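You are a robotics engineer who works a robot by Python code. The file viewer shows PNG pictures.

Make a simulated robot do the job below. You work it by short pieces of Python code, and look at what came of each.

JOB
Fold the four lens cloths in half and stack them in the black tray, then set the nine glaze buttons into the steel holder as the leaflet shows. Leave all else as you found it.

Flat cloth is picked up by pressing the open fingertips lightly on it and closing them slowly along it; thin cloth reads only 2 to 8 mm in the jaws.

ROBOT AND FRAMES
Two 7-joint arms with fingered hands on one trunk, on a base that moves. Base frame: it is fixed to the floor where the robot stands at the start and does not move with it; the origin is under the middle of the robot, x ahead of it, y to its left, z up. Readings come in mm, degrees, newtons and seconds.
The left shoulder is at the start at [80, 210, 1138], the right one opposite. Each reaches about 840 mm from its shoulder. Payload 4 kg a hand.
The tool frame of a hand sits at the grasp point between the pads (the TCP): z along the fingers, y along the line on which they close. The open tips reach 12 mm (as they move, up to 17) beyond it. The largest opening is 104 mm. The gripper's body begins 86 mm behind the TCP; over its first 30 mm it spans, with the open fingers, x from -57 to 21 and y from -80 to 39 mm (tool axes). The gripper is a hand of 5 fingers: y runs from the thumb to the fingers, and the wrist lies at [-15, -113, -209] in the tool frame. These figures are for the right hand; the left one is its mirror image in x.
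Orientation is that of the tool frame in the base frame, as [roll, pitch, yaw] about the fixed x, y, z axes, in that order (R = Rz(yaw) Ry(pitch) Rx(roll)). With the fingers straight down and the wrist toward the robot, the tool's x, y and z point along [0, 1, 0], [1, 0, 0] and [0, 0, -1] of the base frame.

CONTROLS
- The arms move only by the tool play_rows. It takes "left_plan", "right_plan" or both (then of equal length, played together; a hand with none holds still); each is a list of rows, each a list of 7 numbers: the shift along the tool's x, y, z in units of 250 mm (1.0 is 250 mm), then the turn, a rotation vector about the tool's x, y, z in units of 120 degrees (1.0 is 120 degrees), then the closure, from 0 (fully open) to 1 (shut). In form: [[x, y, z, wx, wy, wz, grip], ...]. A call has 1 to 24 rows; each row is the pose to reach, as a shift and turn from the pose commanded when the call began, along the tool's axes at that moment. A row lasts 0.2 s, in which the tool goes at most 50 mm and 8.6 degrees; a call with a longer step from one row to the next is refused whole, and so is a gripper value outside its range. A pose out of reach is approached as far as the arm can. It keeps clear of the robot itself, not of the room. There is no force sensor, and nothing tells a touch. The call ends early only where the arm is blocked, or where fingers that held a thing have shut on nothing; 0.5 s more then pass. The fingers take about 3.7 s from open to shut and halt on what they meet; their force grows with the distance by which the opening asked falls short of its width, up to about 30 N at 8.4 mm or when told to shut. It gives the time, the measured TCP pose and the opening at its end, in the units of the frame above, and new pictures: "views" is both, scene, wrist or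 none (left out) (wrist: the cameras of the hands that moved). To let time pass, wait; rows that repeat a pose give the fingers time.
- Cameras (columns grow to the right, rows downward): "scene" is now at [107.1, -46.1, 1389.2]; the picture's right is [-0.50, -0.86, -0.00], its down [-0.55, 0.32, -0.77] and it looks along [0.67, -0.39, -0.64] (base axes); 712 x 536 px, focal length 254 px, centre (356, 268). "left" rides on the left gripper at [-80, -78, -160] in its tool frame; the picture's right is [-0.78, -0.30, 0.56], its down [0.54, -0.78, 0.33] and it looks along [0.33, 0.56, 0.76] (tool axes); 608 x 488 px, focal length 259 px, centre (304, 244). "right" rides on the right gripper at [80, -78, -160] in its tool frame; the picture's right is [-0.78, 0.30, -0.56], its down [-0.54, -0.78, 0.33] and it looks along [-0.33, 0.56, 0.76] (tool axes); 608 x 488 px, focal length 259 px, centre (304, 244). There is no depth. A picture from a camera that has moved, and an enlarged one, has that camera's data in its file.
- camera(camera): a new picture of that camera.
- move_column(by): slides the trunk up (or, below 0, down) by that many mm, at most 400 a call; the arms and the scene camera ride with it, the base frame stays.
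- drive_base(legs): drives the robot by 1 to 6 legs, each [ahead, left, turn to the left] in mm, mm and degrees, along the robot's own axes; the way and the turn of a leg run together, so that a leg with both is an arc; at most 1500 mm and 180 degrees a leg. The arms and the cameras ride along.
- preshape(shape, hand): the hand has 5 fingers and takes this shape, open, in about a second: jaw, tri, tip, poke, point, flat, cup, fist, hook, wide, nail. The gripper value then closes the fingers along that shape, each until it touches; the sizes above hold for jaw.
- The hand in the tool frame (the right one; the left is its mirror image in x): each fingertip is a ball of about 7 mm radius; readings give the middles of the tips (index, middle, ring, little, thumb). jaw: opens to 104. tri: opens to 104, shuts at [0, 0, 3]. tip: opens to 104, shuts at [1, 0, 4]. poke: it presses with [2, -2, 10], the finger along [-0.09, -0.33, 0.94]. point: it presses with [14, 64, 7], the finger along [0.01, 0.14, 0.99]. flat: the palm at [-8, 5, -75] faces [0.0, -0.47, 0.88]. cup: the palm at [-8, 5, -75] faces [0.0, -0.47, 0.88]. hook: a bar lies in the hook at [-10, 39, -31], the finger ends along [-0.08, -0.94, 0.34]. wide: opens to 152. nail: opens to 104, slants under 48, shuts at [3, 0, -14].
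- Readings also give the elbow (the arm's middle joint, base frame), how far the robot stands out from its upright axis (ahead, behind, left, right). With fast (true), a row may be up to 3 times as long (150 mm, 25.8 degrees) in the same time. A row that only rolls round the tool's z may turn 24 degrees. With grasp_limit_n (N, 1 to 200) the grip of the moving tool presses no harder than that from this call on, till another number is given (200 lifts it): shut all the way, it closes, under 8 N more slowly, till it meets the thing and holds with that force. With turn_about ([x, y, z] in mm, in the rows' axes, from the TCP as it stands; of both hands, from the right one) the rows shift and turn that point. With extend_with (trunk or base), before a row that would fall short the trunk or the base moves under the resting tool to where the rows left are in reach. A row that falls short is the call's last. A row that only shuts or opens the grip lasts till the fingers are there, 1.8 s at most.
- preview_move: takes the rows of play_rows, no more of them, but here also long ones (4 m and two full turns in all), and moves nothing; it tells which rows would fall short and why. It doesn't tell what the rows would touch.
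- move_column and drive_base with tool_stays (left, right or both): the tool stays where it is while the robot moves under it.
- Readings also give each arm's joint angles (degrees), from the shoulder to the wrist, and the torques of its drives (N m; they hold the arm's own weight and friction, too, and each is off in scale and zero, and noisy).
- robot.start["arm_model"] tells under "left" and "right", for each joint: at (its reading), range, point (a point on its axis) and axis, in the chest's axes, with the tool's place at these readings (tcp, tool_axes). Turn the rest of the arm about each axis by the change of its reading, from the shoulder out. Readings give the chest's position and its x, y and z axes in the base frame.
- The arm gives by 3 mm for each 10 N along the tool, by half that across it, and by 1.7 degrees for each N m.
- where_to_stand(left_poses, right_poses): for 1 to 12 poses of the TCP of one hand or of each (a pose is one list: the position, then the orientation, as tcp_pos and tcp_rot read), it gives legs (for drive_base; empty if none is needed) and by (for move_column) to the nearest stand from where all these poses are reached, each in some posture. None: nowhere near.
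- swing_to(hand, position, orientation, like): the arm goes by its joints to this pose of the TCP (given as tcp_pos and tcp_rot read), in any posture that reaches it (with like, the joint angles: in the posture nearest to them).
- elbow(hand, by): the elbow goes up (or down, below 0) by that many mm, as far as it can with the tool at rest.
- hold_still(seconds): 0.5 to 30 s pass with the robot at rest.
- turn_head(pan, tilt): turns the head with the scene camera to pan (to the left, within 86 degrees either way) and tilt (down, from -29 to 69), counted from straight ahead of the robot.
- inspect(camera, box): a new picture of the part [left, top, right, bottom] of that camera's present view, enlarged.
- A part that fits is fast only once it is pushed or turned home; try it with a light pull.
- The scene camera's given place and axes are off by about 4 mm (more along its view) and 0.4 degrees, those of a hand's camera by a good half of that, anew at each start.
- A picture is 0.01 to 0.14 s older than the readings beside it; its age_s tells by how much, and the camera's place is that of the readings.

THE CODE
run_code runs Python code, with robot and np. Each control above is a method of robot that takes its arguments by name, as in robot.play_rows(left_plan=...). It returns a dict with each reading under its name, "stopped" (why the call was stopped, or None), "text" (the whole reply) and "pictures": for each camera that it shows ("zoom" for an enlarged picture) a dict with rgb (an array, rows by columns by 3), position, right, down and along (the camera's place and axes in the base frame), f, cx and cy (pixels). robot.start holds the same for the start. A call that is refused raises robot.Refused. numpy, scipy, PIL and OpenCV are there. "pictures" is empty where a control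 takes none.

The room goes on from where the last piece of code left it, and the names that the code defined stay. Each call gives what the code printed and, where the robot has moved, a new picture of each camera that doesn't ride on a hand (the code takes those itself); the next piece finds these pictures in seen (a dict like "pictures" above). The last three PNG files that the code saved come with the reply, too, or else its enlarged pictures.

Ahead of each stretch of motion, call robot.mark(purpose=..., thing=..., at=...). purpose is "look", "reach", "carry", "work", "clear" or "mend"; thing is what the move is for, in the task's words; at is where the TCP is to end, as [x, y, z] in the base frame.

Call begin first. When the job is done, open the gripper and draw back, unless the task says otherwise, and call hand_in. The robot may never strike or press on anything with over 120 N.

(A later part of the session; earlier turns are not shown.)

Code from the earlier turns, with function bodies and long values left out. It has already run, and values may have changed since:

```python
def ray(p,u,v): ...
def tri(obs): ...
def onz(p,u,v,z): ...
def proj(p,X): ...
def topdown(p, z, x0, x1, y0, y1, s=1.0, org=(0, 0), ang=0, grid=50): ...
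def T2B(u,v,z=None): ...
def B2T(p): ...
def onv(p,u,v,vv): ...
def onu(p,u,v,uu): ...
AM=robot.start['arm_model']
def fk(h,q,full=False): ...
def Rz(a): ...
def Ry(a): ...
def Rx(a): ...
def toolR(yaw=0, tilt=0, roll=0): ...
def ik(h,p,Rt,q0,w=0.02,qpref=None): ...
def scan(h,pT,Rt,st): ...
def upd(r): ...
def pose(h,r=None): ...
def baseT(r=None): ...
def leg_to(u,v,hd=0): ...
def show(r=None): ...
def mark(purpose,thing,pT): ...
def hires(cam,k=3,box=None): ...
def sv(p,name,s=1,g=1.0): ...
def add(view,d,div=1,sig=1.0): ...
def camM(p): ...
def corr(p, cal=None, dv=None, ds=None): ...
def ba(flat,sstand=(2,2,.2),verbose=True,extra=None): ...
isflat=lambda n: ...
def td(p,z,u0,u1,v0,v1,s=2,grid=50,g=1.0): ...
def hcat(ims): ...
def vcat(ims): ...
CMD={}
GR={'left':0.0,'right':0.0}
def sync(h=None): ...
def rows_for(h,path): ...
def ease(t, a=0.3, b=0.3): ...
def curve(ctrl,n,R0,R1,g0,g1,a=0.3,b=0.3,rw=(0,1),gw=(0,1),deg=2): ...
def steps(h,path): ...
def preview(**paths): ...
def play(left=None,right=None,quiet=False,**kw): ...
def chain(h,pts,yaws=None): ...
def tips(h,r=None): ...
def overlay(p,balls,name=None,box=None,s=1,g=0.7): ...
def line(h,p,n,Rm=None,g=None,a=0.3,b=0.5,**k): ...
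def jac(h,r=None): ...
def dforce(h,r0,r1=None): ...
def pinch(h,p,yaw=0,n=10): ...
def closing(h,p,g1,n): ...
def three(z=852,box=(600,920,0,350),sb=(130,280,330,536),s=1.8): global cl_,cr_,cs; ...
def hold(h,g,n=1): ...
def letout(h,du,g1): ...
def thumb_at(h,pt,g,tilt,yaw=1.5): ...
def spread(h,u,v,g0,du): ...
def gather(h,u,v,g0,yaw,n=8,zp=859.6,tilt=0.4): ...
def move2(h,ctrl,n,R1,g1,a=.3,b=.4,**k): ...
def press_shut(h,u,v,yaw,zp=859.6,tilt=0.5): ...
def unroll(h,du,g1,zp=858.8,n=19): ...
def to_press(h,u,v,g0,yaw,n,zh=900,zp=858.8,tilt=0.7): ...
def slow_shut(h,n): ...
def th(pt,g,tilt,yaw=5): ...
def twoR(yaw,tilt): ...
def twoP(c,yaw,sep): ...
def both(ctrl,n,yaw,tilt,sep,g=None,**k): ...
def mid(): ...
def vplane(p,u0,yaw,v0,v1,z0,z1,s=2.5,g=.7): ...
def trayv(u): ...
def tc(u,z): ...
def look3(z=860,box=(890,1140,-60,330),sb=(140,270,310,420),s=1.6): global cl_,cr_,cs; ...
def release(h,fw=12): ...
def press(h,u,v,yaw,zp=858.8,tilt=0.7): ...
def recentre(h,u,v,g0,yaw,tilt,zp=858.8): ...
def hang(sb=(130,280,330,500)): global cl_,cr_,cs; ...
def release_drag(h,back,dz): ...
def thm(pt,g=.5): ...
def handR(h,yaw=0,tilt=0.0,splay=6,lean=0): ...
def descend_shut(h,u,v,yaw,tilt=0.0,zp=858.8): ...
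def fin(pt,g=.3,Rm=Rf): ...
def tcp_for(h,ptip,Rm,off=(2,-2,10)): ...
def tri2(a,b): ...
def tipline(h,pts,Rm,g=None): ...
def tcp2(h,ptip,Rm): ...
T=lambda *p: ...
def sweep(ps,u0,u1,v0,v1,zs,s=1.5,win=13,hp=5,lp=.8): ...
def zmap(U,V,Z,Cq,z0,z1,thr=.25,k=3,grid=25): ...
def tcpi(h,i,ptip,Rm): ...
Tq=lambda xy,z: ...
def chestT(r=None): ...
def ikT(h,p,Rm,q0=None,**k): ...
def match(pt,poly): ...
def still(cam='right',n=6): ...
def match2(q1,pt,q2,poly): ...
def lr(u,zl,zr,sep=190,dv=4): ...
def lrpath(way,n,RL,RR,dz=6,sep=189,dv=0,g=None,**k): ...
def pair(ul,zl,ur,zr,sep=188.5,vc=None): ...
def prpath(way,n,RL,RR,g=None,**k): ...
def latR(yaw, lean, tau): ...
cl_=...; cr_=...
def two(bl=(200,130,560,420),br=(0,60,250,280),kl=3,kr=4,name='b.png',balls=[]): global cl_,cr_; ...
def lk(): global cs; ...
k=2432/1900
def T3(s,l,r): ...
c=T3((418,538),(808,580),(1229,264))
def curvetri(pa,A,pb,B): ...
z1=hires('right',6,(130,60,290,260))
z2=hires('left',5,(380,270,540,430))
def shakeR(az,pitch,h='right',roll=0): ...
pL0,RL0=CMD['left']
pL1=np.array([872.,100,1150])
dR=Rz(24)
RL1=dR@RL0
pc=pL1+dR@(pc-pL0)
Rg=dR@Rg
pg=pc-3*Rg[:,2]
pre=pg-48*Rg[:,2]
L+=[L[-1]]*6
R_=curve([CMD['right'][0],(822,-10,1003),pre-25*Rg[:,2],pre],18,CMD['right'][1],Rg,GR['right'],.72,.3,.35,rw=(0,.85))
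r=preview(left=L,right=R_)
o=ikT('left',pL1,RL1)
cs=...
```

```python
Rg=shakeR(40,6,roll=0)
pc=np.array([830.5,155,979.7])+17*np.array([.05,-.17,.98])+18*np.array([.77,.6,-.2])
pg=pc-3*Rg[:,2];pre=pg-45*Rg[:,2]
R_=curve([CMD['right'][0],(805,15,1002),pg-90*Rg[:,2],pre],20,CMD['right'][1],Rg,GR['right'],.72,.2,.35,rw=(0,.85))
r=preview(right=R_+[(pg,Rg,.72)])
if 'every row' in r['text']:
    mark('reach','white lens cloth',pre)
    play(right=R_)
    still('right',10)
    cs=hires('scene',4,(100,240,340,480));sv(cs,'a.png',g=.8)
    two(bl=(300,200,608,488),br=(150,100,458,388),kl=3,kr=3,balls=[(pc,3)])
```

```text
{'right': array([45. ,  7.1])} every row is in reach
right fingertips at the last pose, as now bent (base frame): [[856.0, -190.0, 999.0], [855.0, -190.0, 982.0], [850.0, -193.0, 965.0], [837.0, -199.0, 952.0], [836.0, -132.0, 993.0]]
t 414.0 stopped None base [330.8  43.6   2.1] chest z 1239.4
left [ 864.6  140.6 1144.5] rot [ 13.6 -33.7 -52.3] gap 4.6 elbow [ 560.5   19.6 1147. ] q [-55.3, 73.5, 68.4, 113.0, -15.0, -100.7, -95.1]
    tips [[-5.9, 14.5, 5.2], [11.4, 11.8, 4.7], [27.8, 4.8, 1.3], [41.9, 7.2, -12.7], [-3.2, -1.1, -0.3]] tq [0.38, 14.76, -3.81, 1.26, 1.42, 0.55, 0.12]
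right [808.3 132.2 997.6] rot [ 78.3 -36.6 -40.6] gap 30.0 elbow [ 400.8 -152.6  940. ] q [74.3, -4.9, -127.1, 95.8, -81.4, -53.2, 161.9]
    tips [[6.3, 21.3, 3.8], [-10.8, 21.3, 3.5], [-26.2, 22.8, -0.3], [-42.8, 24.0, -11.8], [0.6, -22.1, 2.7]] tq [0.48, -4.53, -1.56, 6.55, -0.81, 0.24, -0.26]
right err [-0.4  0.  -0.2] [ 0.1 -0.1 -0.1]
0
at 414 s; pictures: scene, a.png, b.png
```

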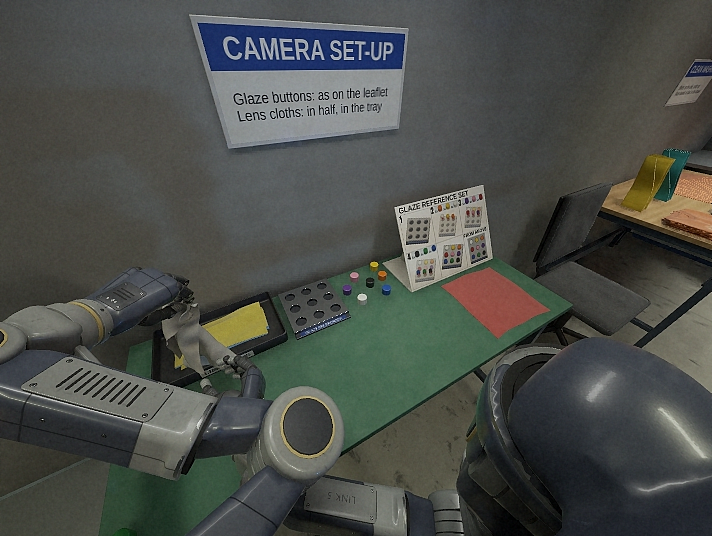

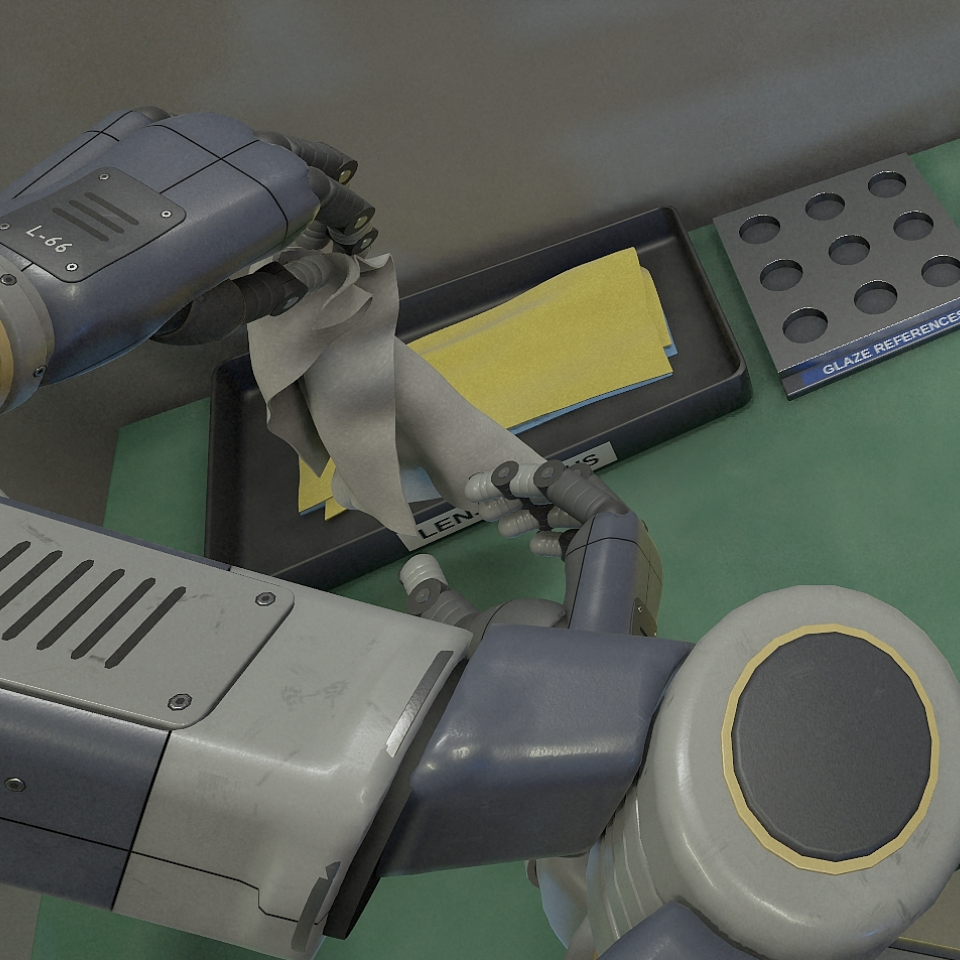

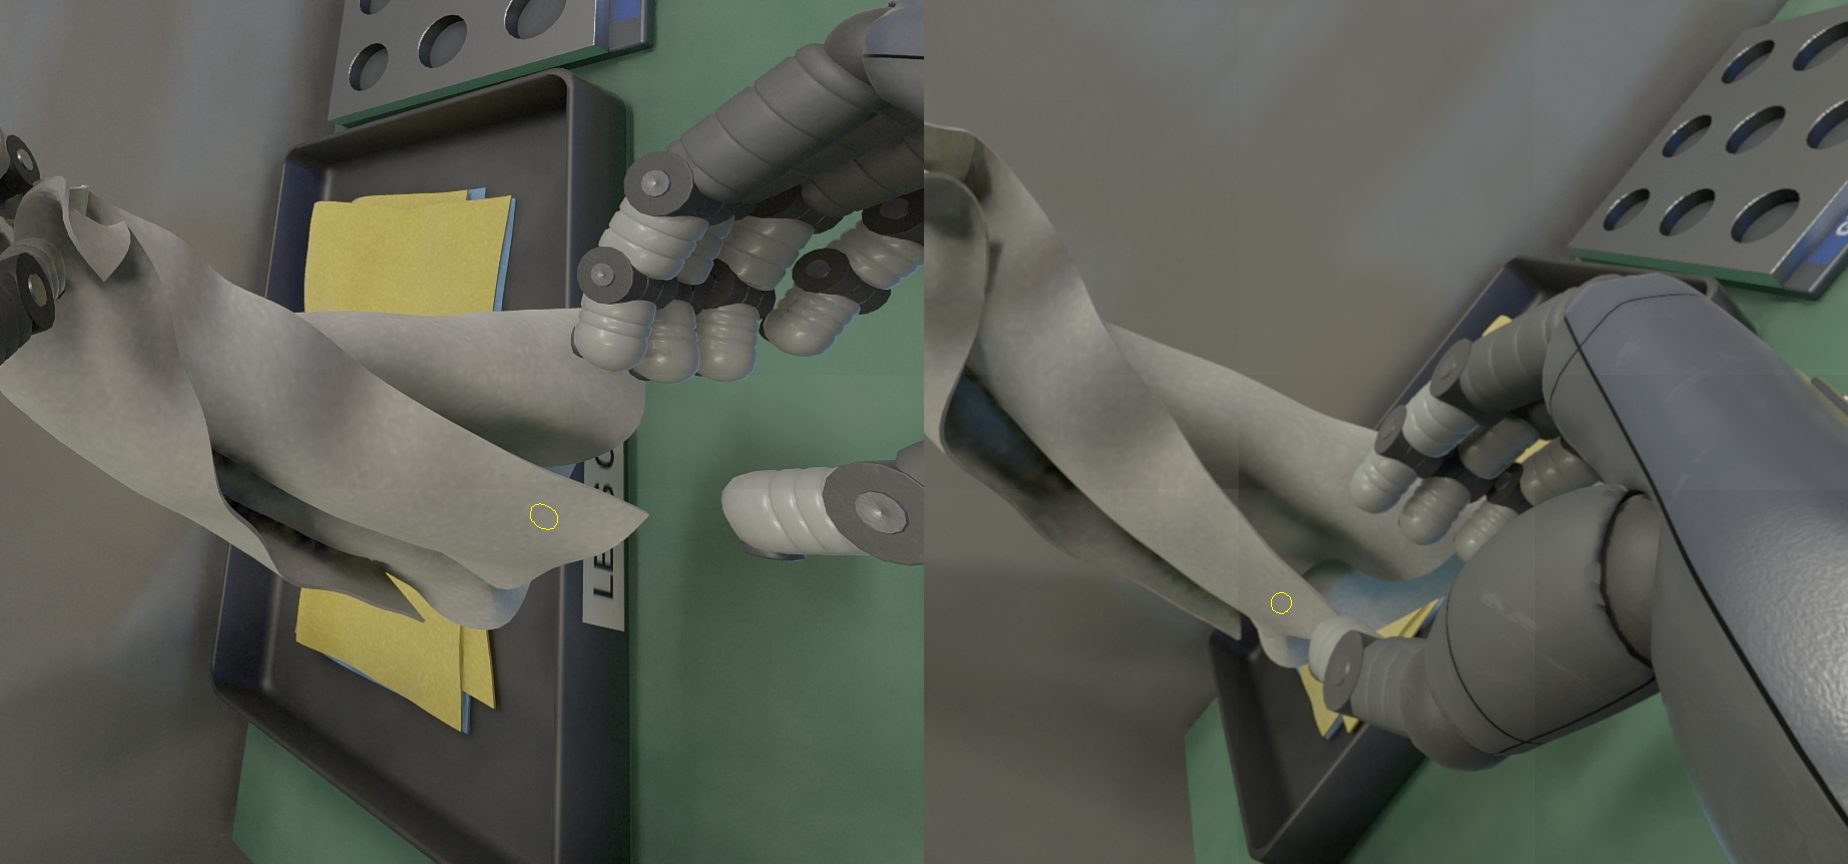

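```python
R_=curve([pre,pg],6,Rg,Rg,.72,.74,.3,.45)+[(pg,Rg,1)]*2
mark('reach','white lens cloth',pg)
play(right=R_)
two(bl=(400,280,608,460),br=(200,170,400,350),kl=4,kr=4)
```

```text
t 417.3 stopped None base [330.8  43.6   2.1] chest z 1239.4
left [ 864.6  140.8 1144.4] rot [ 13.6 -33.7 -52.3] gap 4.6 elbow [ 560.5   19.6 1147. ] q [-55.3, 73.5, 68.4, 113.0, -15.0, -100.7, -95.1]
    tips [[-5.9, 14.5, 5.2], [11.4, 11.8, 4.7], [27.8, 4.8, 1.3], [41.9, 7.2, -12.7], [-3.2, -1.1, -0.3]] tq [0.21, 14.15, -3.69, 1.49, 1.43, 0.59, 0.11]
right [842.8 160.8 993.3] rot [ 78.3 -36.6 -40.6] gap 0.0 elbow [391.8 -89.5 949. ] q [82.7, -16.6, -125.2, 86.7, -89.8, -42.9, 162.1]
    tips [[5.3, 2.7, 4.3], [-11.0, 1.6, 4.9], [-27.5, 0.2, 0.1], [-43.6, 2.0, -11.5], [0.5, -6.7, 4.0]] tq [0.01, -6.42, -2.18, 6.22, -0.71, 0.3, -0.18]
right err [-0.2 -0.2  0.2] [ 0.1 -0.1 -0.1]
at 418 s; pictures: scene, b.png
```

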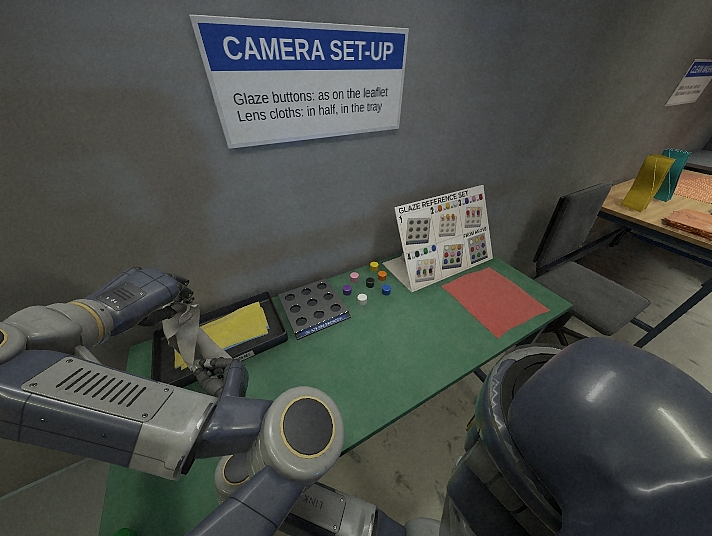

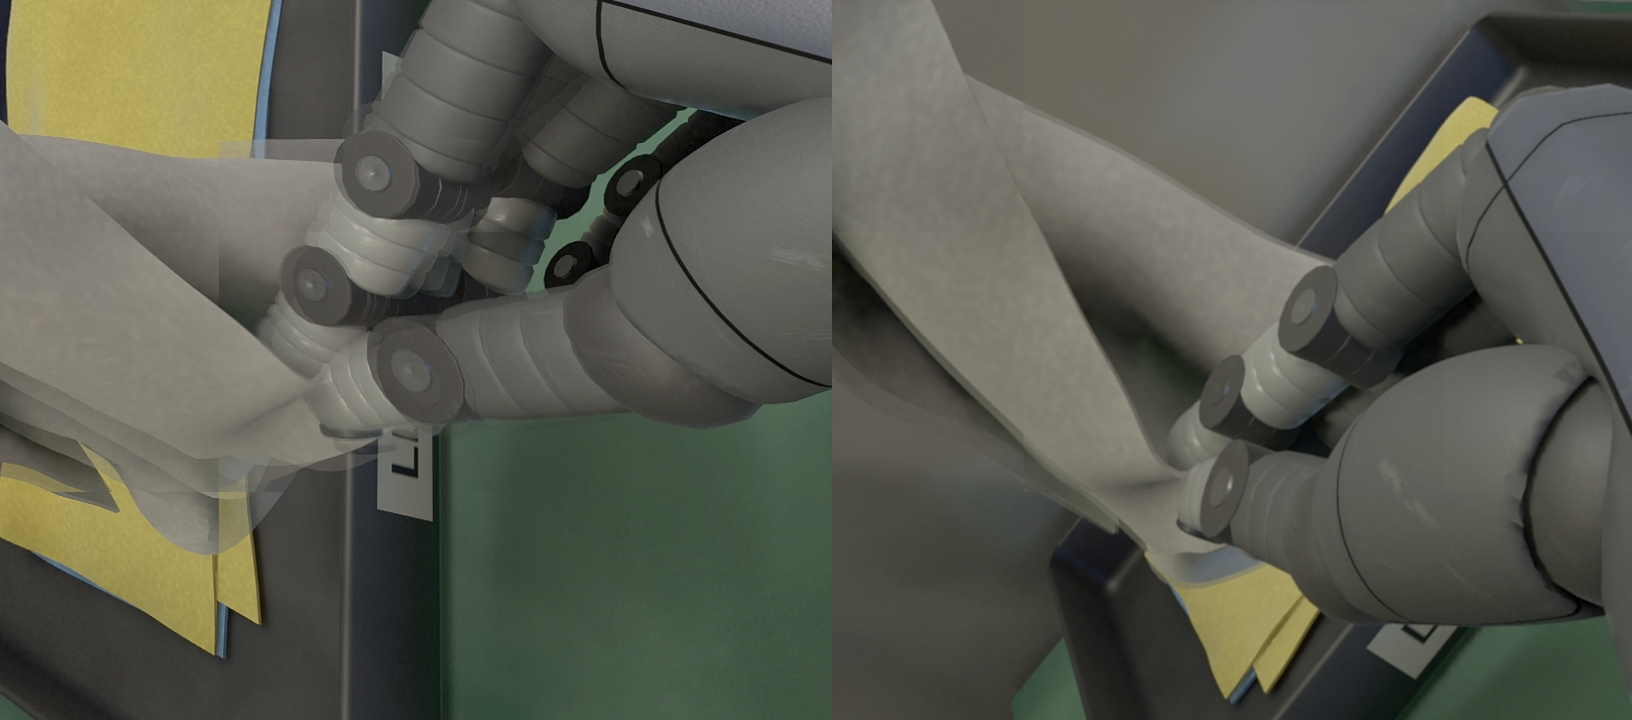

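```python
for RRn,pR,pL,RLn in [(toolR(12,40,10),(875,45,1195),(868,165,1118),latR(-55,32,5)),(toolR(25,40,15),(880,50,1195),(872,170,1118),latR(-55,32,5))]:
    R_=curve([CMD['right'][0],(850,70,1015),(872,10,1110),pR],24,CMD['right'][1],RRn,1,1,.2,.3,rw=(0,.9))
    L=curve([CMD['left'][0],pL],24,CMD['left'][1],RLn,1,1,.5,.4)
    r=preview(left=L,right=R_)
    print([round(np.linalg.norm(a[0]-b[0])) for a,b in zip(L,R_)])
    if 'every row' in r['text']: break
```

```text
{'left': array([2.2, 0. ]), 'right': array([14. ,  4.6])} right hand would fall short: row 19, 24 (row 19: the arm would meet the other arm; short by 8.0 mm and 2.0 degrees; another posture of the arm reaches the last pose; with extend_with the robot looks for a place from which the rows are in reach)
left fingertips at the last pose, as now bent (base frame): [[866.0, -184.0, 1116.0], [880.0, -177.0, 1123.0], [891.0, -164.0, 1130.0], [897.0, -158.0, 1148.0], [864.0, -168.0, 1116.0]]
right fingertips at the last pose, as now bent (base frame): [[836.0, -275.0, 1196.0], [825.0, -291.0, 1189.0], [828.0, -309.0, 1191.0], [821.0, -326.0, 1200.0], [829.0, -281.0, 1191.0]]
[153, 150, 146, 142, 138, 135, 133, 132, 131, 131, 132, 132, 132, 132, 132, 132, 132, 133, 135, 136, 138, 140, 142, 143]
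{'left': array([2.4, 0. ]), 'right': array([14.1,  4.7])} every row is in reach
left fingertips at the last pose, as now bent (base frame): [[872.0, -181.0, 1116.0], [886.0, -173.0, 1123.0], [896.0, -161.0, 1130.0], [903.0, -155.0, 1148.0], [870.0, -165.0, 1116.0]]
right fingertips at the last pose, as now bent (base frame): [[840.0, -271.0, 1196.0], [834.0, -289.0, 1188.0], [842.0, -305.0, 1190.0], [840.0, -324.0, 1197.0], [835.0, -278.0, 1191.0]]
[153, 150, 146, 142, 138, 136, 134, 133, 133, 133, 133, 134, 134, 134, 134, 134, 134, 135, 136, 137, 139, 141, 142, 143]
at 420 s; pictures: scene
```

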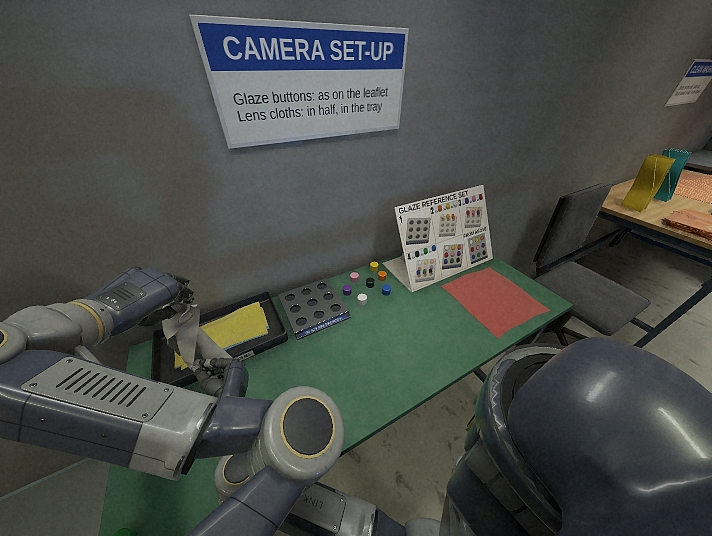

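```python
RRn,pR,pL,RLn=toolR(27,40,15),(872,50,1215),(866,170,1140),latR(-55,32,5)
R2=curve([CMD['right'][0],(848,70,1020),(868,10,1125),pR],24,CMD['right'][1],RRn,1,1,.2,.3,rw=(0,.9))
L2=curve([CMD['left'][0],pL],24,CMD['left'][1],RLn,1,1,.5,.4)
r=preview(left=L2,right=R2);print(max(round(np.linalg.norm(a[0]-b[0])) for a,b in zip(L2,R2)))
if 'every row' in r['text']: L,R_=L2,R2
mark('mend','white lens cloth',R_[-1][0])
play(left=L,right=R_)
still('right',10)
cs=hires('scene',4,(100,220,340,460));sv(cs,'a.png',g=.8)
two(bl=None,br=None,kl=2,kr=2)
```

```text
{'left': array([1.8, 0. ]), 'right': array([14.8,  4.8])} every row is in reach
left fingertips at the last pose, as now bent (base frame): [[866.0, -178.0, 1138.0], [880.0, -171.0, 1145.0], [891.0, -159.0, 1152.0], [897.0, -153.0, 1170.0], [864.0, -162.0, 1138.0]]
right fingertips at the last pose, as now bent (base frame): [[832.0, -268.0, 1216.0], [827.0, -286.0, 1208.0], [835.0, -302.0, 1210.0], [834.0, -321.0, 1217.0], [828.0, -275.0, 1211.0]]
153
t 425.1 stopped None base [330.8  43.6   2.1] chest z 1239.5
left [ 865.5  169.9 1139.9] rot [ 13.8 -33.6 -52.3] gap 4.8 elbow [ 582.8   33.9 1151. ] q [-50.0, 74.1, 70.0, 112.9, -13.4, -104.9, -98.7]
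    tips [[-5.9, 14.5, 5.2], [11.4, 11.8, 4.7], [27.8, 4.8, 1.3], [41.9, 7.2, -12.7], [-3.2, -1.1, -0.3]] tq [0.41, 14.41, -3.49, 1.74, 1.27, 0.5, 0.1]
right [ 871.8   49.4 1215.7] rot [ 23.8 -35.7  30.9] gap 0.0 elbow [ 619.9 -384.  1212. ] q [46.5, 85.7, -74.1, 112.8, 44.8, -40.0, 58.0]
    tips [[8.0, 4.1, 5.1], [-11.0, -0.7, 4.3], [-27.5, 0.2, 0.1], [-43.6, 2.0, -11.5], [-0.8, -0.4, 1.8]] tq [0.87, 8.13, 3.98, -0.02, -0.53, 0.93, -0.14]
left err [-0.5 -0.1 -0.1] [ 0.1  0.  -0.2]
right err [-0.2 -0.6  0.7] [0.2 0.1 0. ]
1037 1969 7737 3939 0
at 427 s; pictures: scene, a.png, b.png
```

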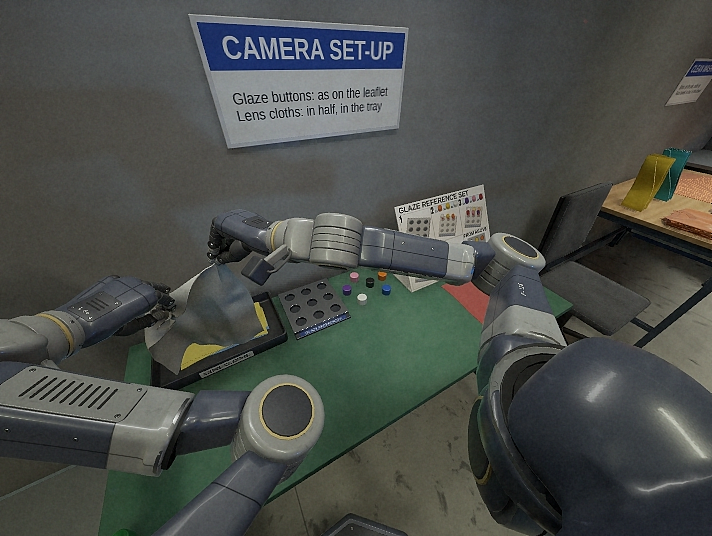

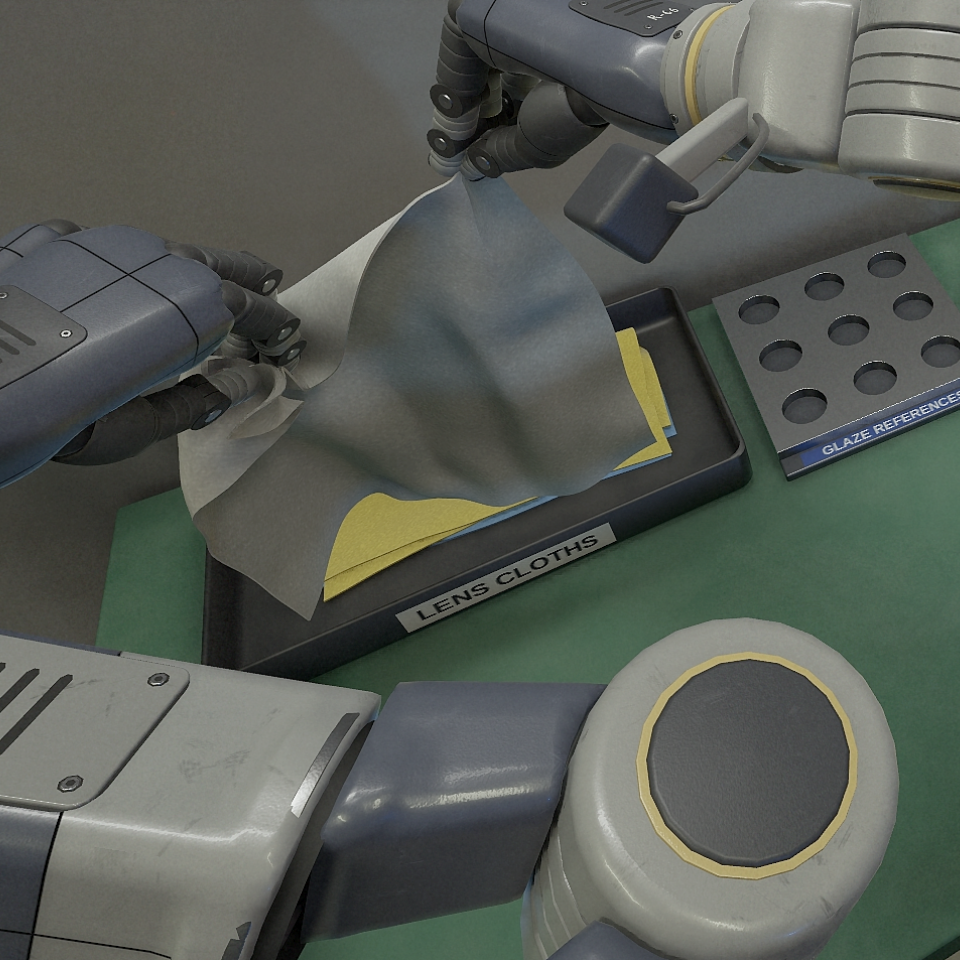

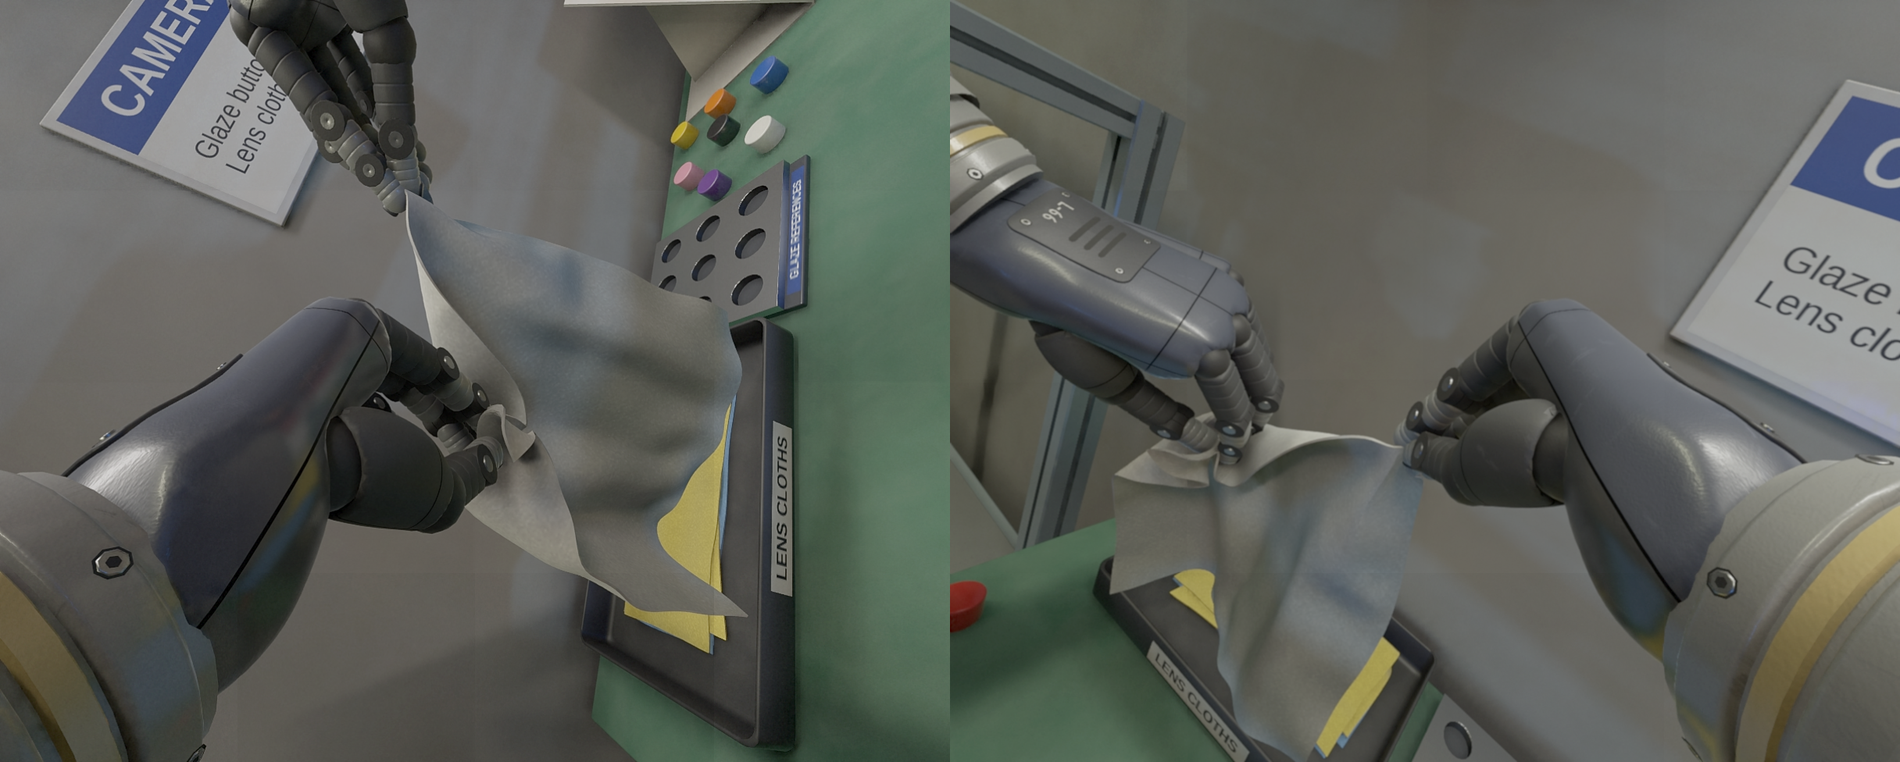

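```python
p0,R0=CMD['left']
RLn=toolR(-42,48,-15)
L=[(p0+[0,0,0],R0,.9),(p0+[0,2,1],R0,.82),(p0+[0,6,3],R0,.76),(p0+[-1,14,5],R0,.7)]
L+=curve([L[-1][0],(858,225,1140),(845,235,1080),(835,215,1040)],14,R0,RLn,.7,.62,.1,.35)
r=preview(left=L)
if 'every row' in r['text']:
    mark('mend','white lens cloth',L[-1][0])
    play(left=L)
    still('left',14)
    cs=hires('scene',4,(100,220,340,460));sv(cs,'a.png',g=.8)
    two(bl=None,br=None,kl=2,kr=2)
```

```text
{'left': array([11.6,  3.7])} every row is in reach
left fingertips at the last pose, as now bent (base frame): [[854.0, -123.0, 1048.0], [869.0, -117.0, 1043.0], [882.0, -106.0, 1038.0], [896.0, -94.0, 1045.0], [852.0, -109.0, 1039.0]]
t 432.2 stopped None base [330.8  43.6   2.1] chest z 1239.3
left [ 834.8  214.3 1039.9] rot [-31.1 -40.9 -45.6] gap 38.1 elbow [ 692.8  209.  1307. ] q [-9.3, 100.3, 135.9, 94.9, -46.2, -115.4, -136.3]
    tips [[-5.8, 26.9, 4.4], [10.4, 27.5, 3.6], [27.4, 27.8, 0.1], [43.3, 29.4, -11.5], [1.5, -27.1, 2.9]] tq [0.15, 16.83, -2.1, -0.9, 0.91, -0.99, 0.11]
right [ 872.    49.8 1215.3] rot [ 23.8 -35.7  30.9] gap 0.0 elbow [ 619.9 -384.  1212. ] q [46.6, 85.8, -74.1, 112.9, 44.8, -40.0, 58.0]
    tips [[8.0, 4.1, 5.1], [-11.0, -0.7, 4.3], [-27.5, 0.2, 0.1], [-43.6, 2.0, -11.5], [-0.8, -0.4, 1.8]] tq [-0.17, 8.22, 4.22, -0.29, -0.47, 0.8, -0.15]
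left err [-0.2 -0.7 -0.1] [-0.1 -0.3 -0. ]
3072 600 1075 406 1867 1671 1077 1507 1113 53 0
at 437 s; pictures: scene, a.png, b.png
```

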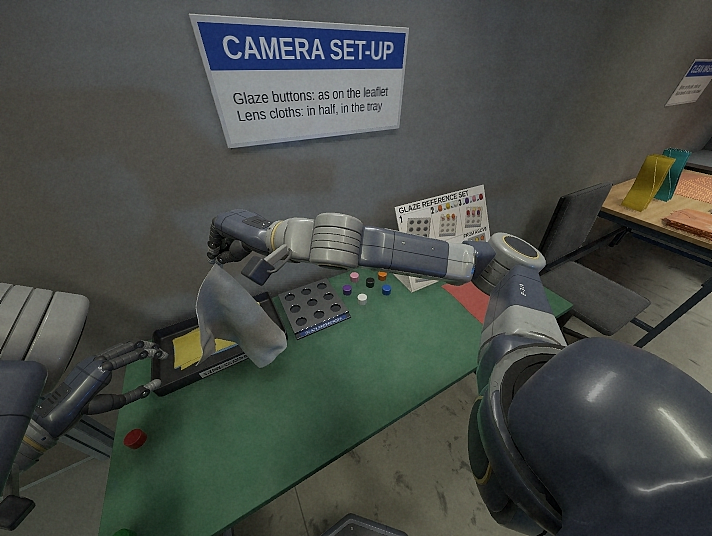

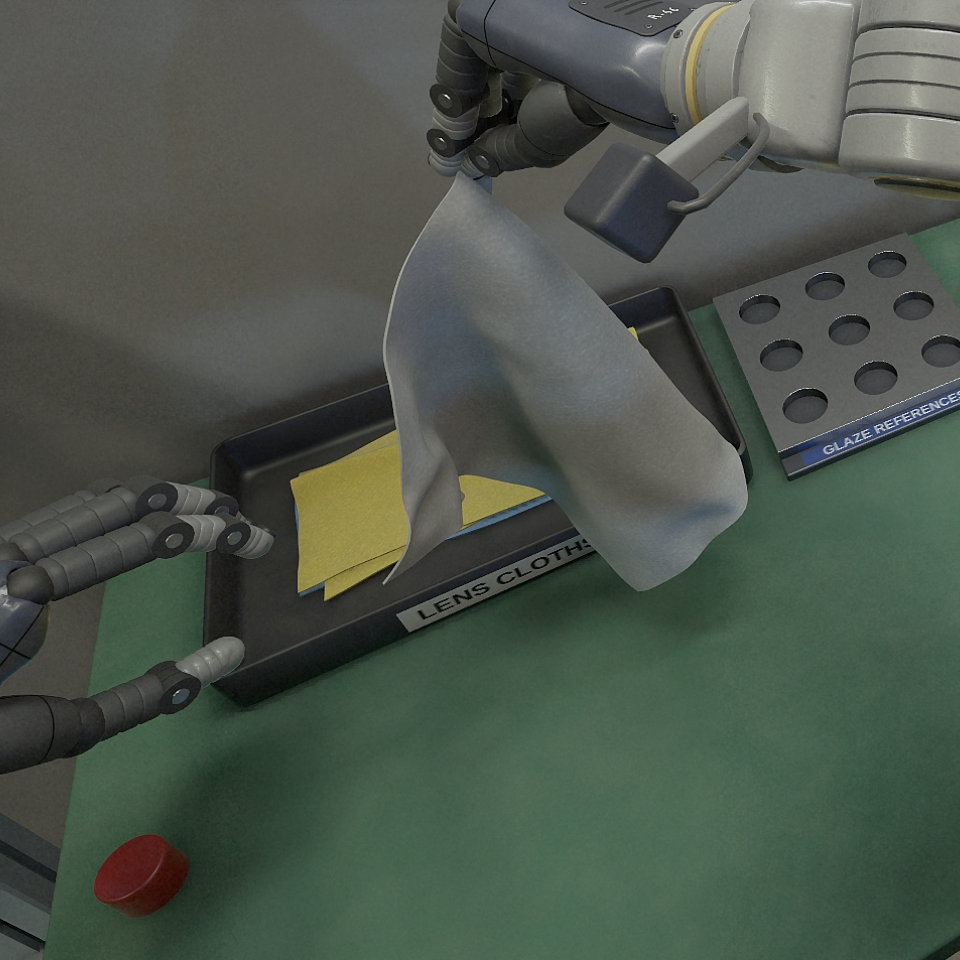

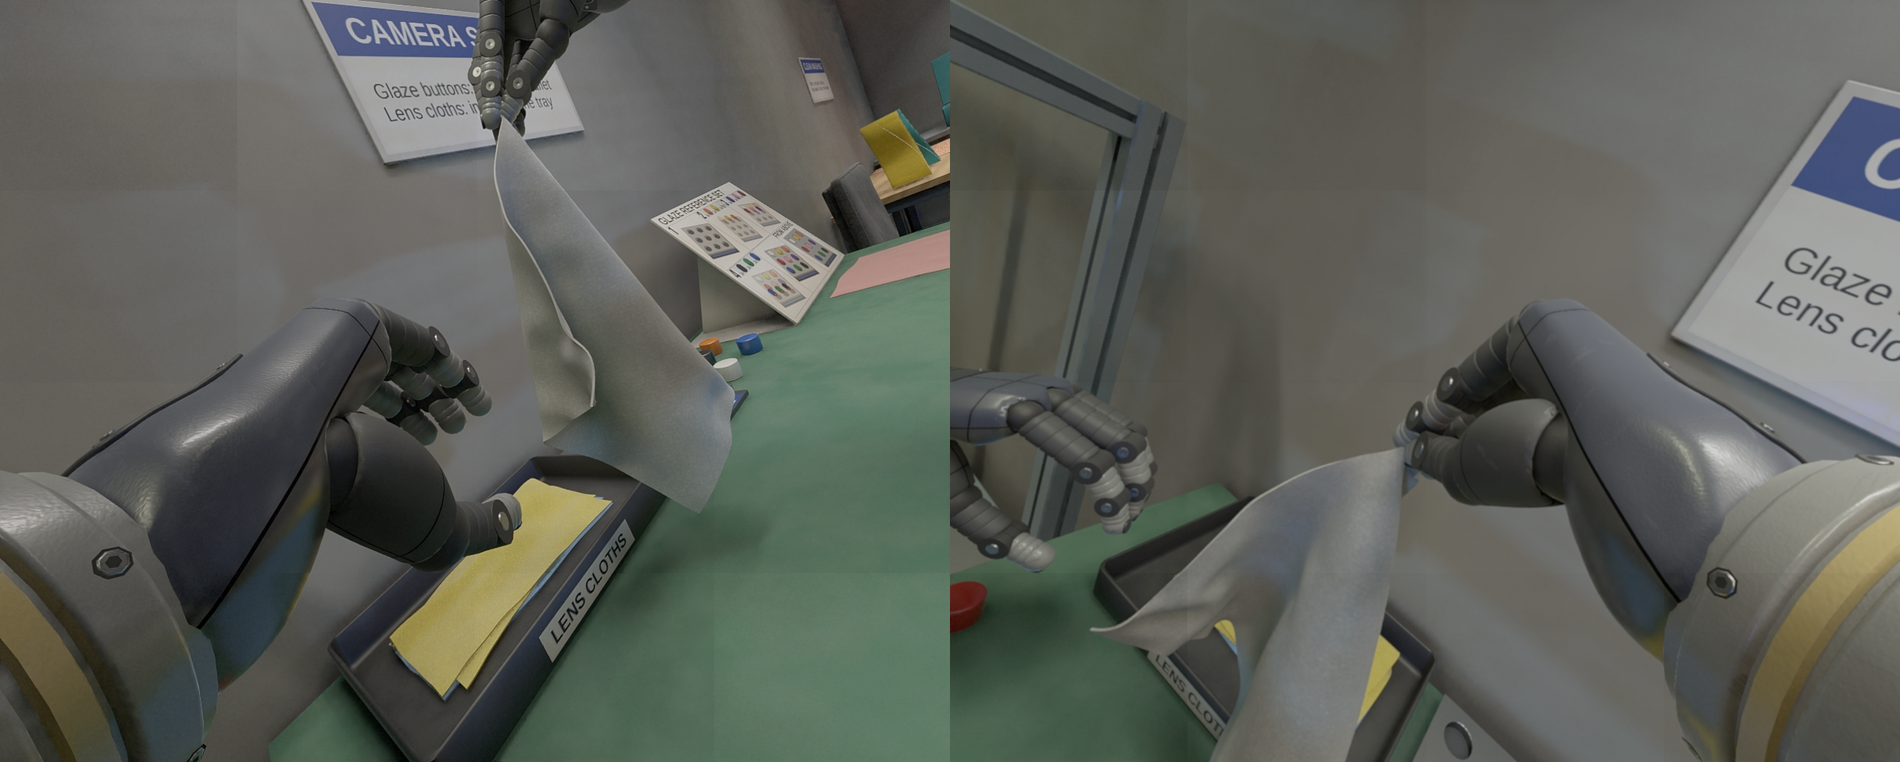

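```python
c=T3((384,582),(579,410),(1091,629));print(c)
print(T3((384,582),None,(1091,629)))
z1=hires('left',6,(310,180,430,310));z2=hires('right',6,(70,330,200,440));z3=hires('scene',6,(180,320,230,375))
hcat([overlay(z1,[(c[0],2)]),overlay(z2,[(c[0],2)]),overlay(z3,[(c[0],2)],s=2)]).save('c.png')
E1s=[(395,565),(407,545),(408,520),(402,480),(398,430),(386,360)]
E1r=np.array([(1091,629),(1112,628),(1135,615),(1172,580),(1200,550),(1240,512),(1290,480)],float)-[950,0]
for t in curvetri(corr(cs),E1s,corr(cr_),E1r*k): print('edge1',t)
E2s=[(405,568),(430,553),(455,535),(463,520)]
E2r=np.array([(1091,631),(1120,643),(1160,653),(1190,640),(1220,620),(1238,630)],float)-[950,0]
for t in curvetri(corr(cs),E2s,corr(cr_),E2r*k): print('edge2',t)
```

```text
(array([ 821.4,  155.3, 1030.1]), [0.8, 2.2, 1.9])
(array([ 818.2,  153.1, 1033.3]), [0.4, 0.4])
edge1 (array([ 831.3,  150.2, 1026.9]), [0.0, 0.0])
edge1 (array([ 820.3,  137.3, 1050.7]), [0.0, 0.0])
edge1 (array([ 827.6,  133.6, 1059.1]), [0.1, 0.1])
edge1 (array([ 835. ,  128.9, 1078.8]), [0.0, 0.0])
edge1 (array([ 837.3,  120. , 1108.5]), [0.1, 0.1])
edge1 (array([ 853.5,  114.2, 1137.3]), [0.1, 0.1])
edge2 (array([ 818.5,  142.8, 1037.4]), [0.0, 0.0])
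edge2 (array([ 830.6,  134.6, 1026.5]), [0.0, 0.0])
edge2 (array([ 847.6,  126.2, 1012.3]), [0.0, 0.0])
edge2 (array([ 834.6,  115.9, 1036.5]), [0.0, 0.0])
at 437 s; pictures: none, as the robot has not moved
```

```python
I=hcat([overlay(z1,[(c[0],2)]),overlay(z2,[(c[0],2)]),overlay(z3,[(c[0],2)],s=2)]);print(I.size);I.resize((1900,I.height*1900//I.width)).save('c.png')
print(corr(cl_)['position'],corr(cr_)['position'],corr(cs)['position'])
```

```text
(2100, 780)
[ 677.   309.2 1098. ] [ 700.     2.2 1299.6] [ 444.6    7.  1490.3]
at 437 s; pictures: c.png
```

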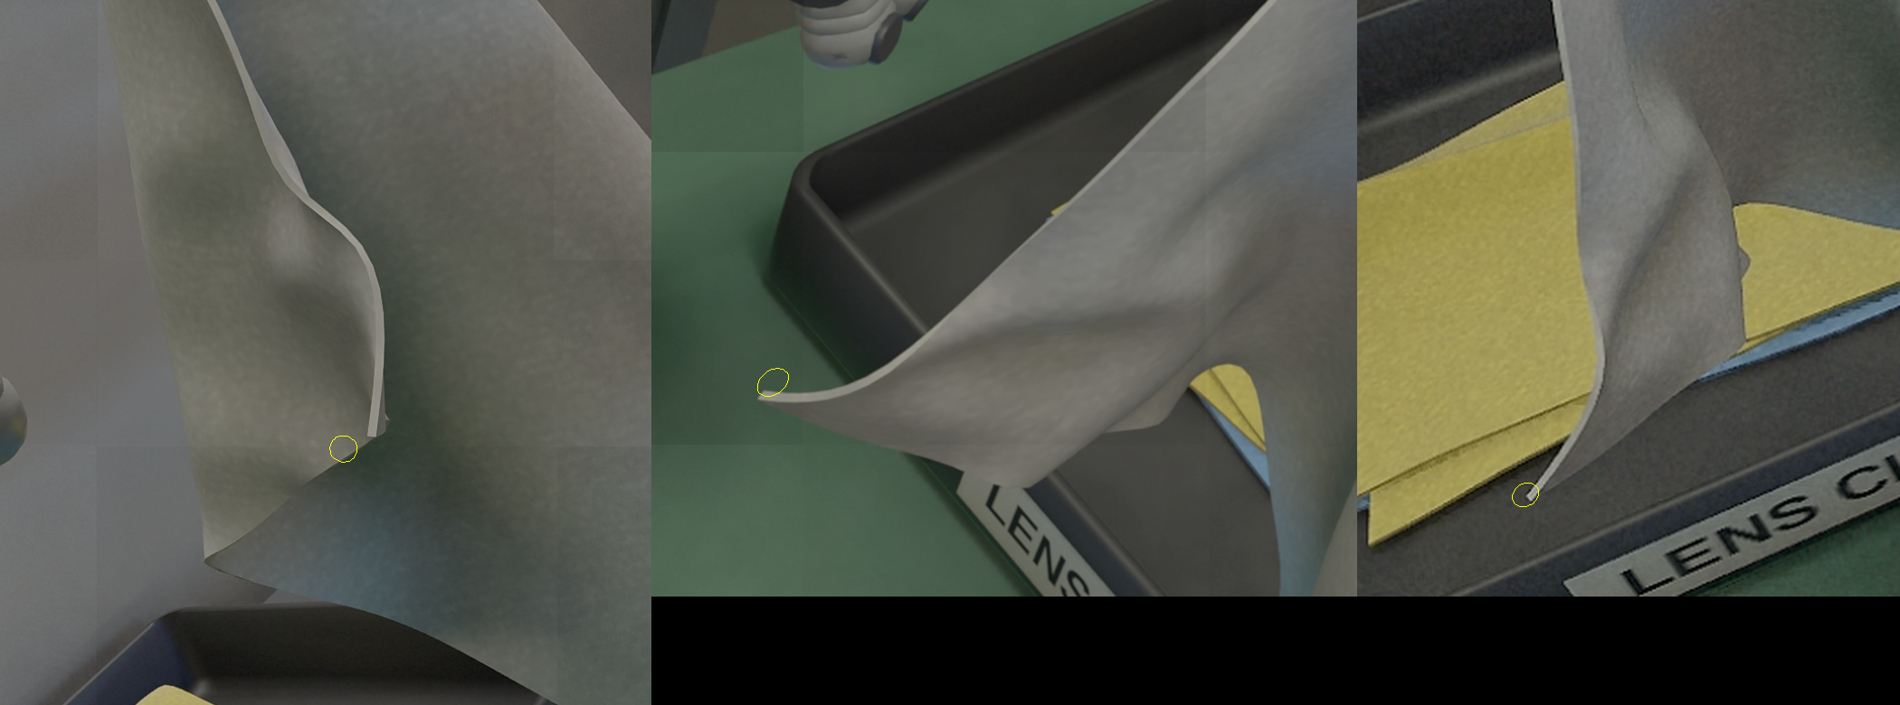

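```python
C0=np.array([818.5,154,1032]);pc=C0+17*(np.array([.2,-.6,.77])+np.array([.55,-.72,-.4]))
I=hcat([overlay(z1,[(pc,3)]),overlay(z2,[(pc,3)]),overlay(z3,[(pc,3)],s=2)]);I.resize((1500,I.height*1500//I.width)).save('c.png')
def sols(h,p,Rm,n=30,seed=0):
    rng=np.random.default_rng(seed);lo,hi=np.array(AM[h]['range']).T;out=[]
    for i in range(n):
        q,e,pts=ikT(h,p,Rm,q0=rng.uniform(lo*.7,hi*.7),w=0.002)
        if e<1: out.append((q,pts[3],np.min(np.minimum(q-lo,hi-q))))
    return sorted(out,key=lambda t:-t[2])
Rg=shakeR(-54,24,'left')
for s in sols('left',pc,Rg)[:12]: print(s[0],s[1],round(s[2]))
print('from now',ikT('left',pc,Rg)[:2])
pre=pc-48*Rg[:,2]
L=curve([CMD['left'][0],pre-[0,0,0]],10,CMD['left'][1],Rg,GR['left'],.7,.3,.4)
r=preview(left=L+[(pc,Rg,.7)])
```

```text
[-79.3  69.4 114.  122.   13.1 -64.8 -15. ] [ 451.2  -19.9 1141.3] 25
[-56.7  -1.8  44.4 122.    5.8 -49.8  71. ] [380.3 271.7 939.5] 25
[-60.3  -2.   47.9 122.    5.8 -49.7  71.2] [380.4 272.7 939.5] 25
[-53.4  -1.8  41.1 122.    5.9 -49.8  70.8] [380.1 271.  939.5] 25
[-50.5  -1.7  38.3 122.    5.9 -49.8  70.6] [380.  270.4 939.5] 25
[-39.5  -1.5  27.5 122.    6.  -49.8  70.2] [379.7 268.4 939.5] 25
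[-34.7  -1.4  22.8 122.    6.  -49.8  70. ] [379.5 267.7 939.5] 25
[-29.2  -1.4  17.4 122.    6.1 -49.8  69.8] [379.4 266.9 939.5] 25
[-23.   -1.3  11.3 122.    6.1 -49.9  69.6] [379.3 266.1 939.5] 25
[-14.6  -1.3   2.9 122.    6.2 -49.9  69.3] [379.1 265.1 939.5] 25
[-15.5  -1.3   3.9 122.    6.2 -49.9  69.4] [379.1 265.2 939.5] 25
[-10.5  -1.3  -1.1 122.    6.2 -49.9  69.2] [379.  264.6 939.5] 25
from now (array([-45.1, 111.5, 147. , 122. ,   2.8, -73. , -72.4]), np.float64(0.026076538623248102))
{'left': array([48. ,  9.8])} every row is in reach
left fingertips at the last pose, as now bent (base frame): [[848.0, -185.0, 1041.0], [846.0, -178.0, 1026.0], [845.0, -168.0, 1013.0], [842.0, -151.0, 1003.0], [795.0, -194.0, 1035.0]]
at 437 s; pictures: scene, c.png
```

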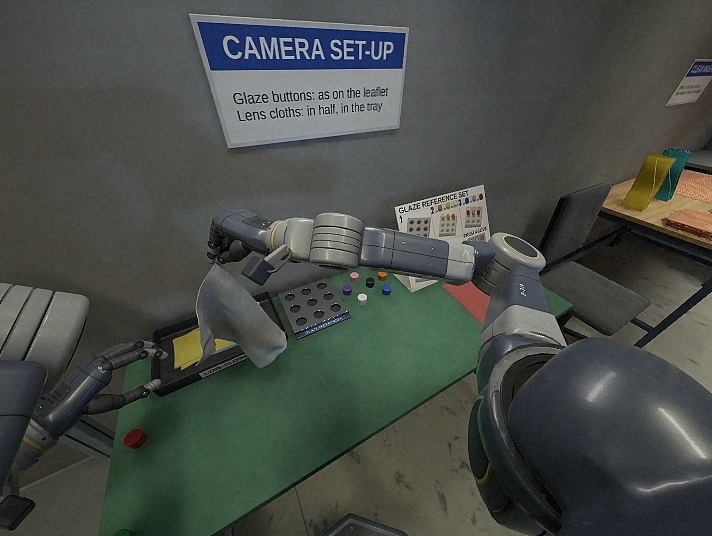

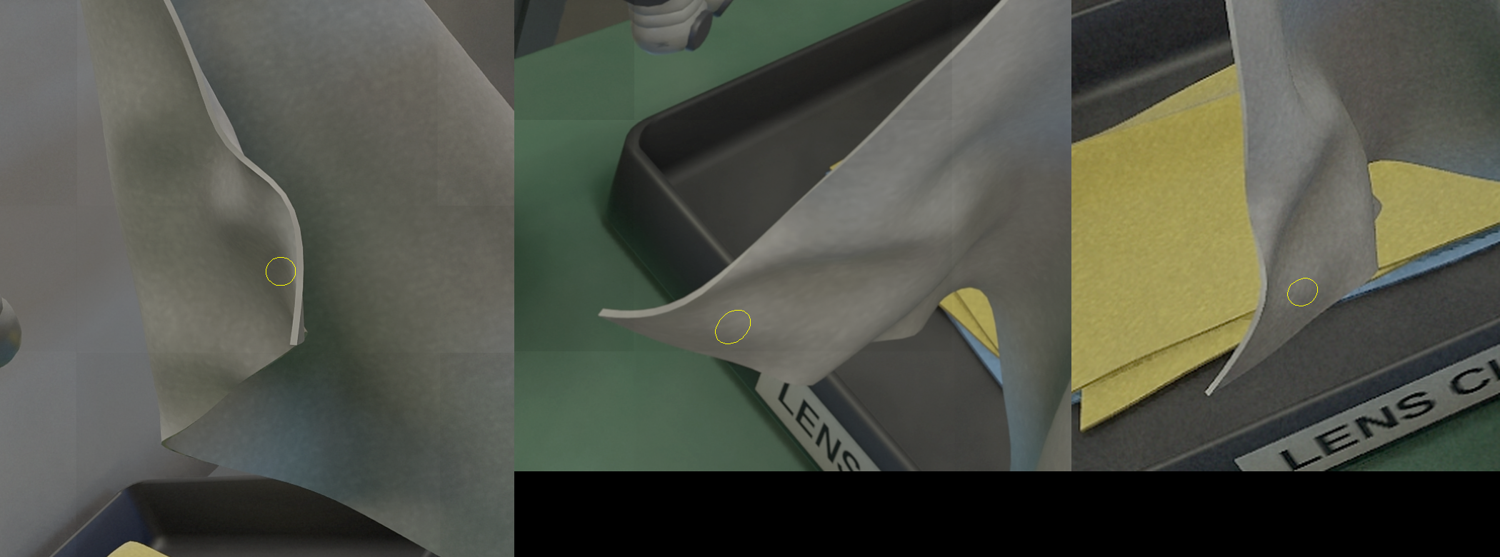

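```python
pg=pc-3*Rg[:,2];pre=pg-42*Rg[:,2]
L=curve([CMD['left'][0],pre-22*Rg[:,2],pre],11,CMD['left'][1],Rg,GR['left'],.7,.3,.4,rw=(0,.9))
r=preview(left=L+[(pg,Rg,.7)])
if 'every row' in r['text']:
    mark('reach','white lens cloth',pre)
    play(left=L)
    still('right',10)
    two(bl=(200,160,450,400),br=(30,280,280,488),kl=3,kr=4,balls=[(pc,3)])
```

```text
{'left': array([42. ,  9.9])} every row is in reach
left fingertips at the last pose, as now bent (base frame): [[847.0, -182.0, 1043.0], [846.0, -175.0, 1027.0], [844.0, -165.0, 1014.0], [841.0, -148.0, 1004.0], [794.0, -192.0, 1037.0]]
Traceback (most recent call last):
  File "code168", line 6, in <module>
    play(left=L)
    ~~~~^^^^^^^^
  File "code13", line 36, in play
    r=upd(robot.play_rows(**{h+'_plan':rows_for(h,p) for h,p in paths.items()},**kw))
          ~~~~~~~~~~~~~~~^^^^^^^^^^^^^^^^^^^^^^^^^^^^^^^^^^^^^^^^^^^^^^^^^^^^^^^^^^^
Refused: row 3 steps farther than a row can; nothing moved
at 437 s; pictures: scene
```

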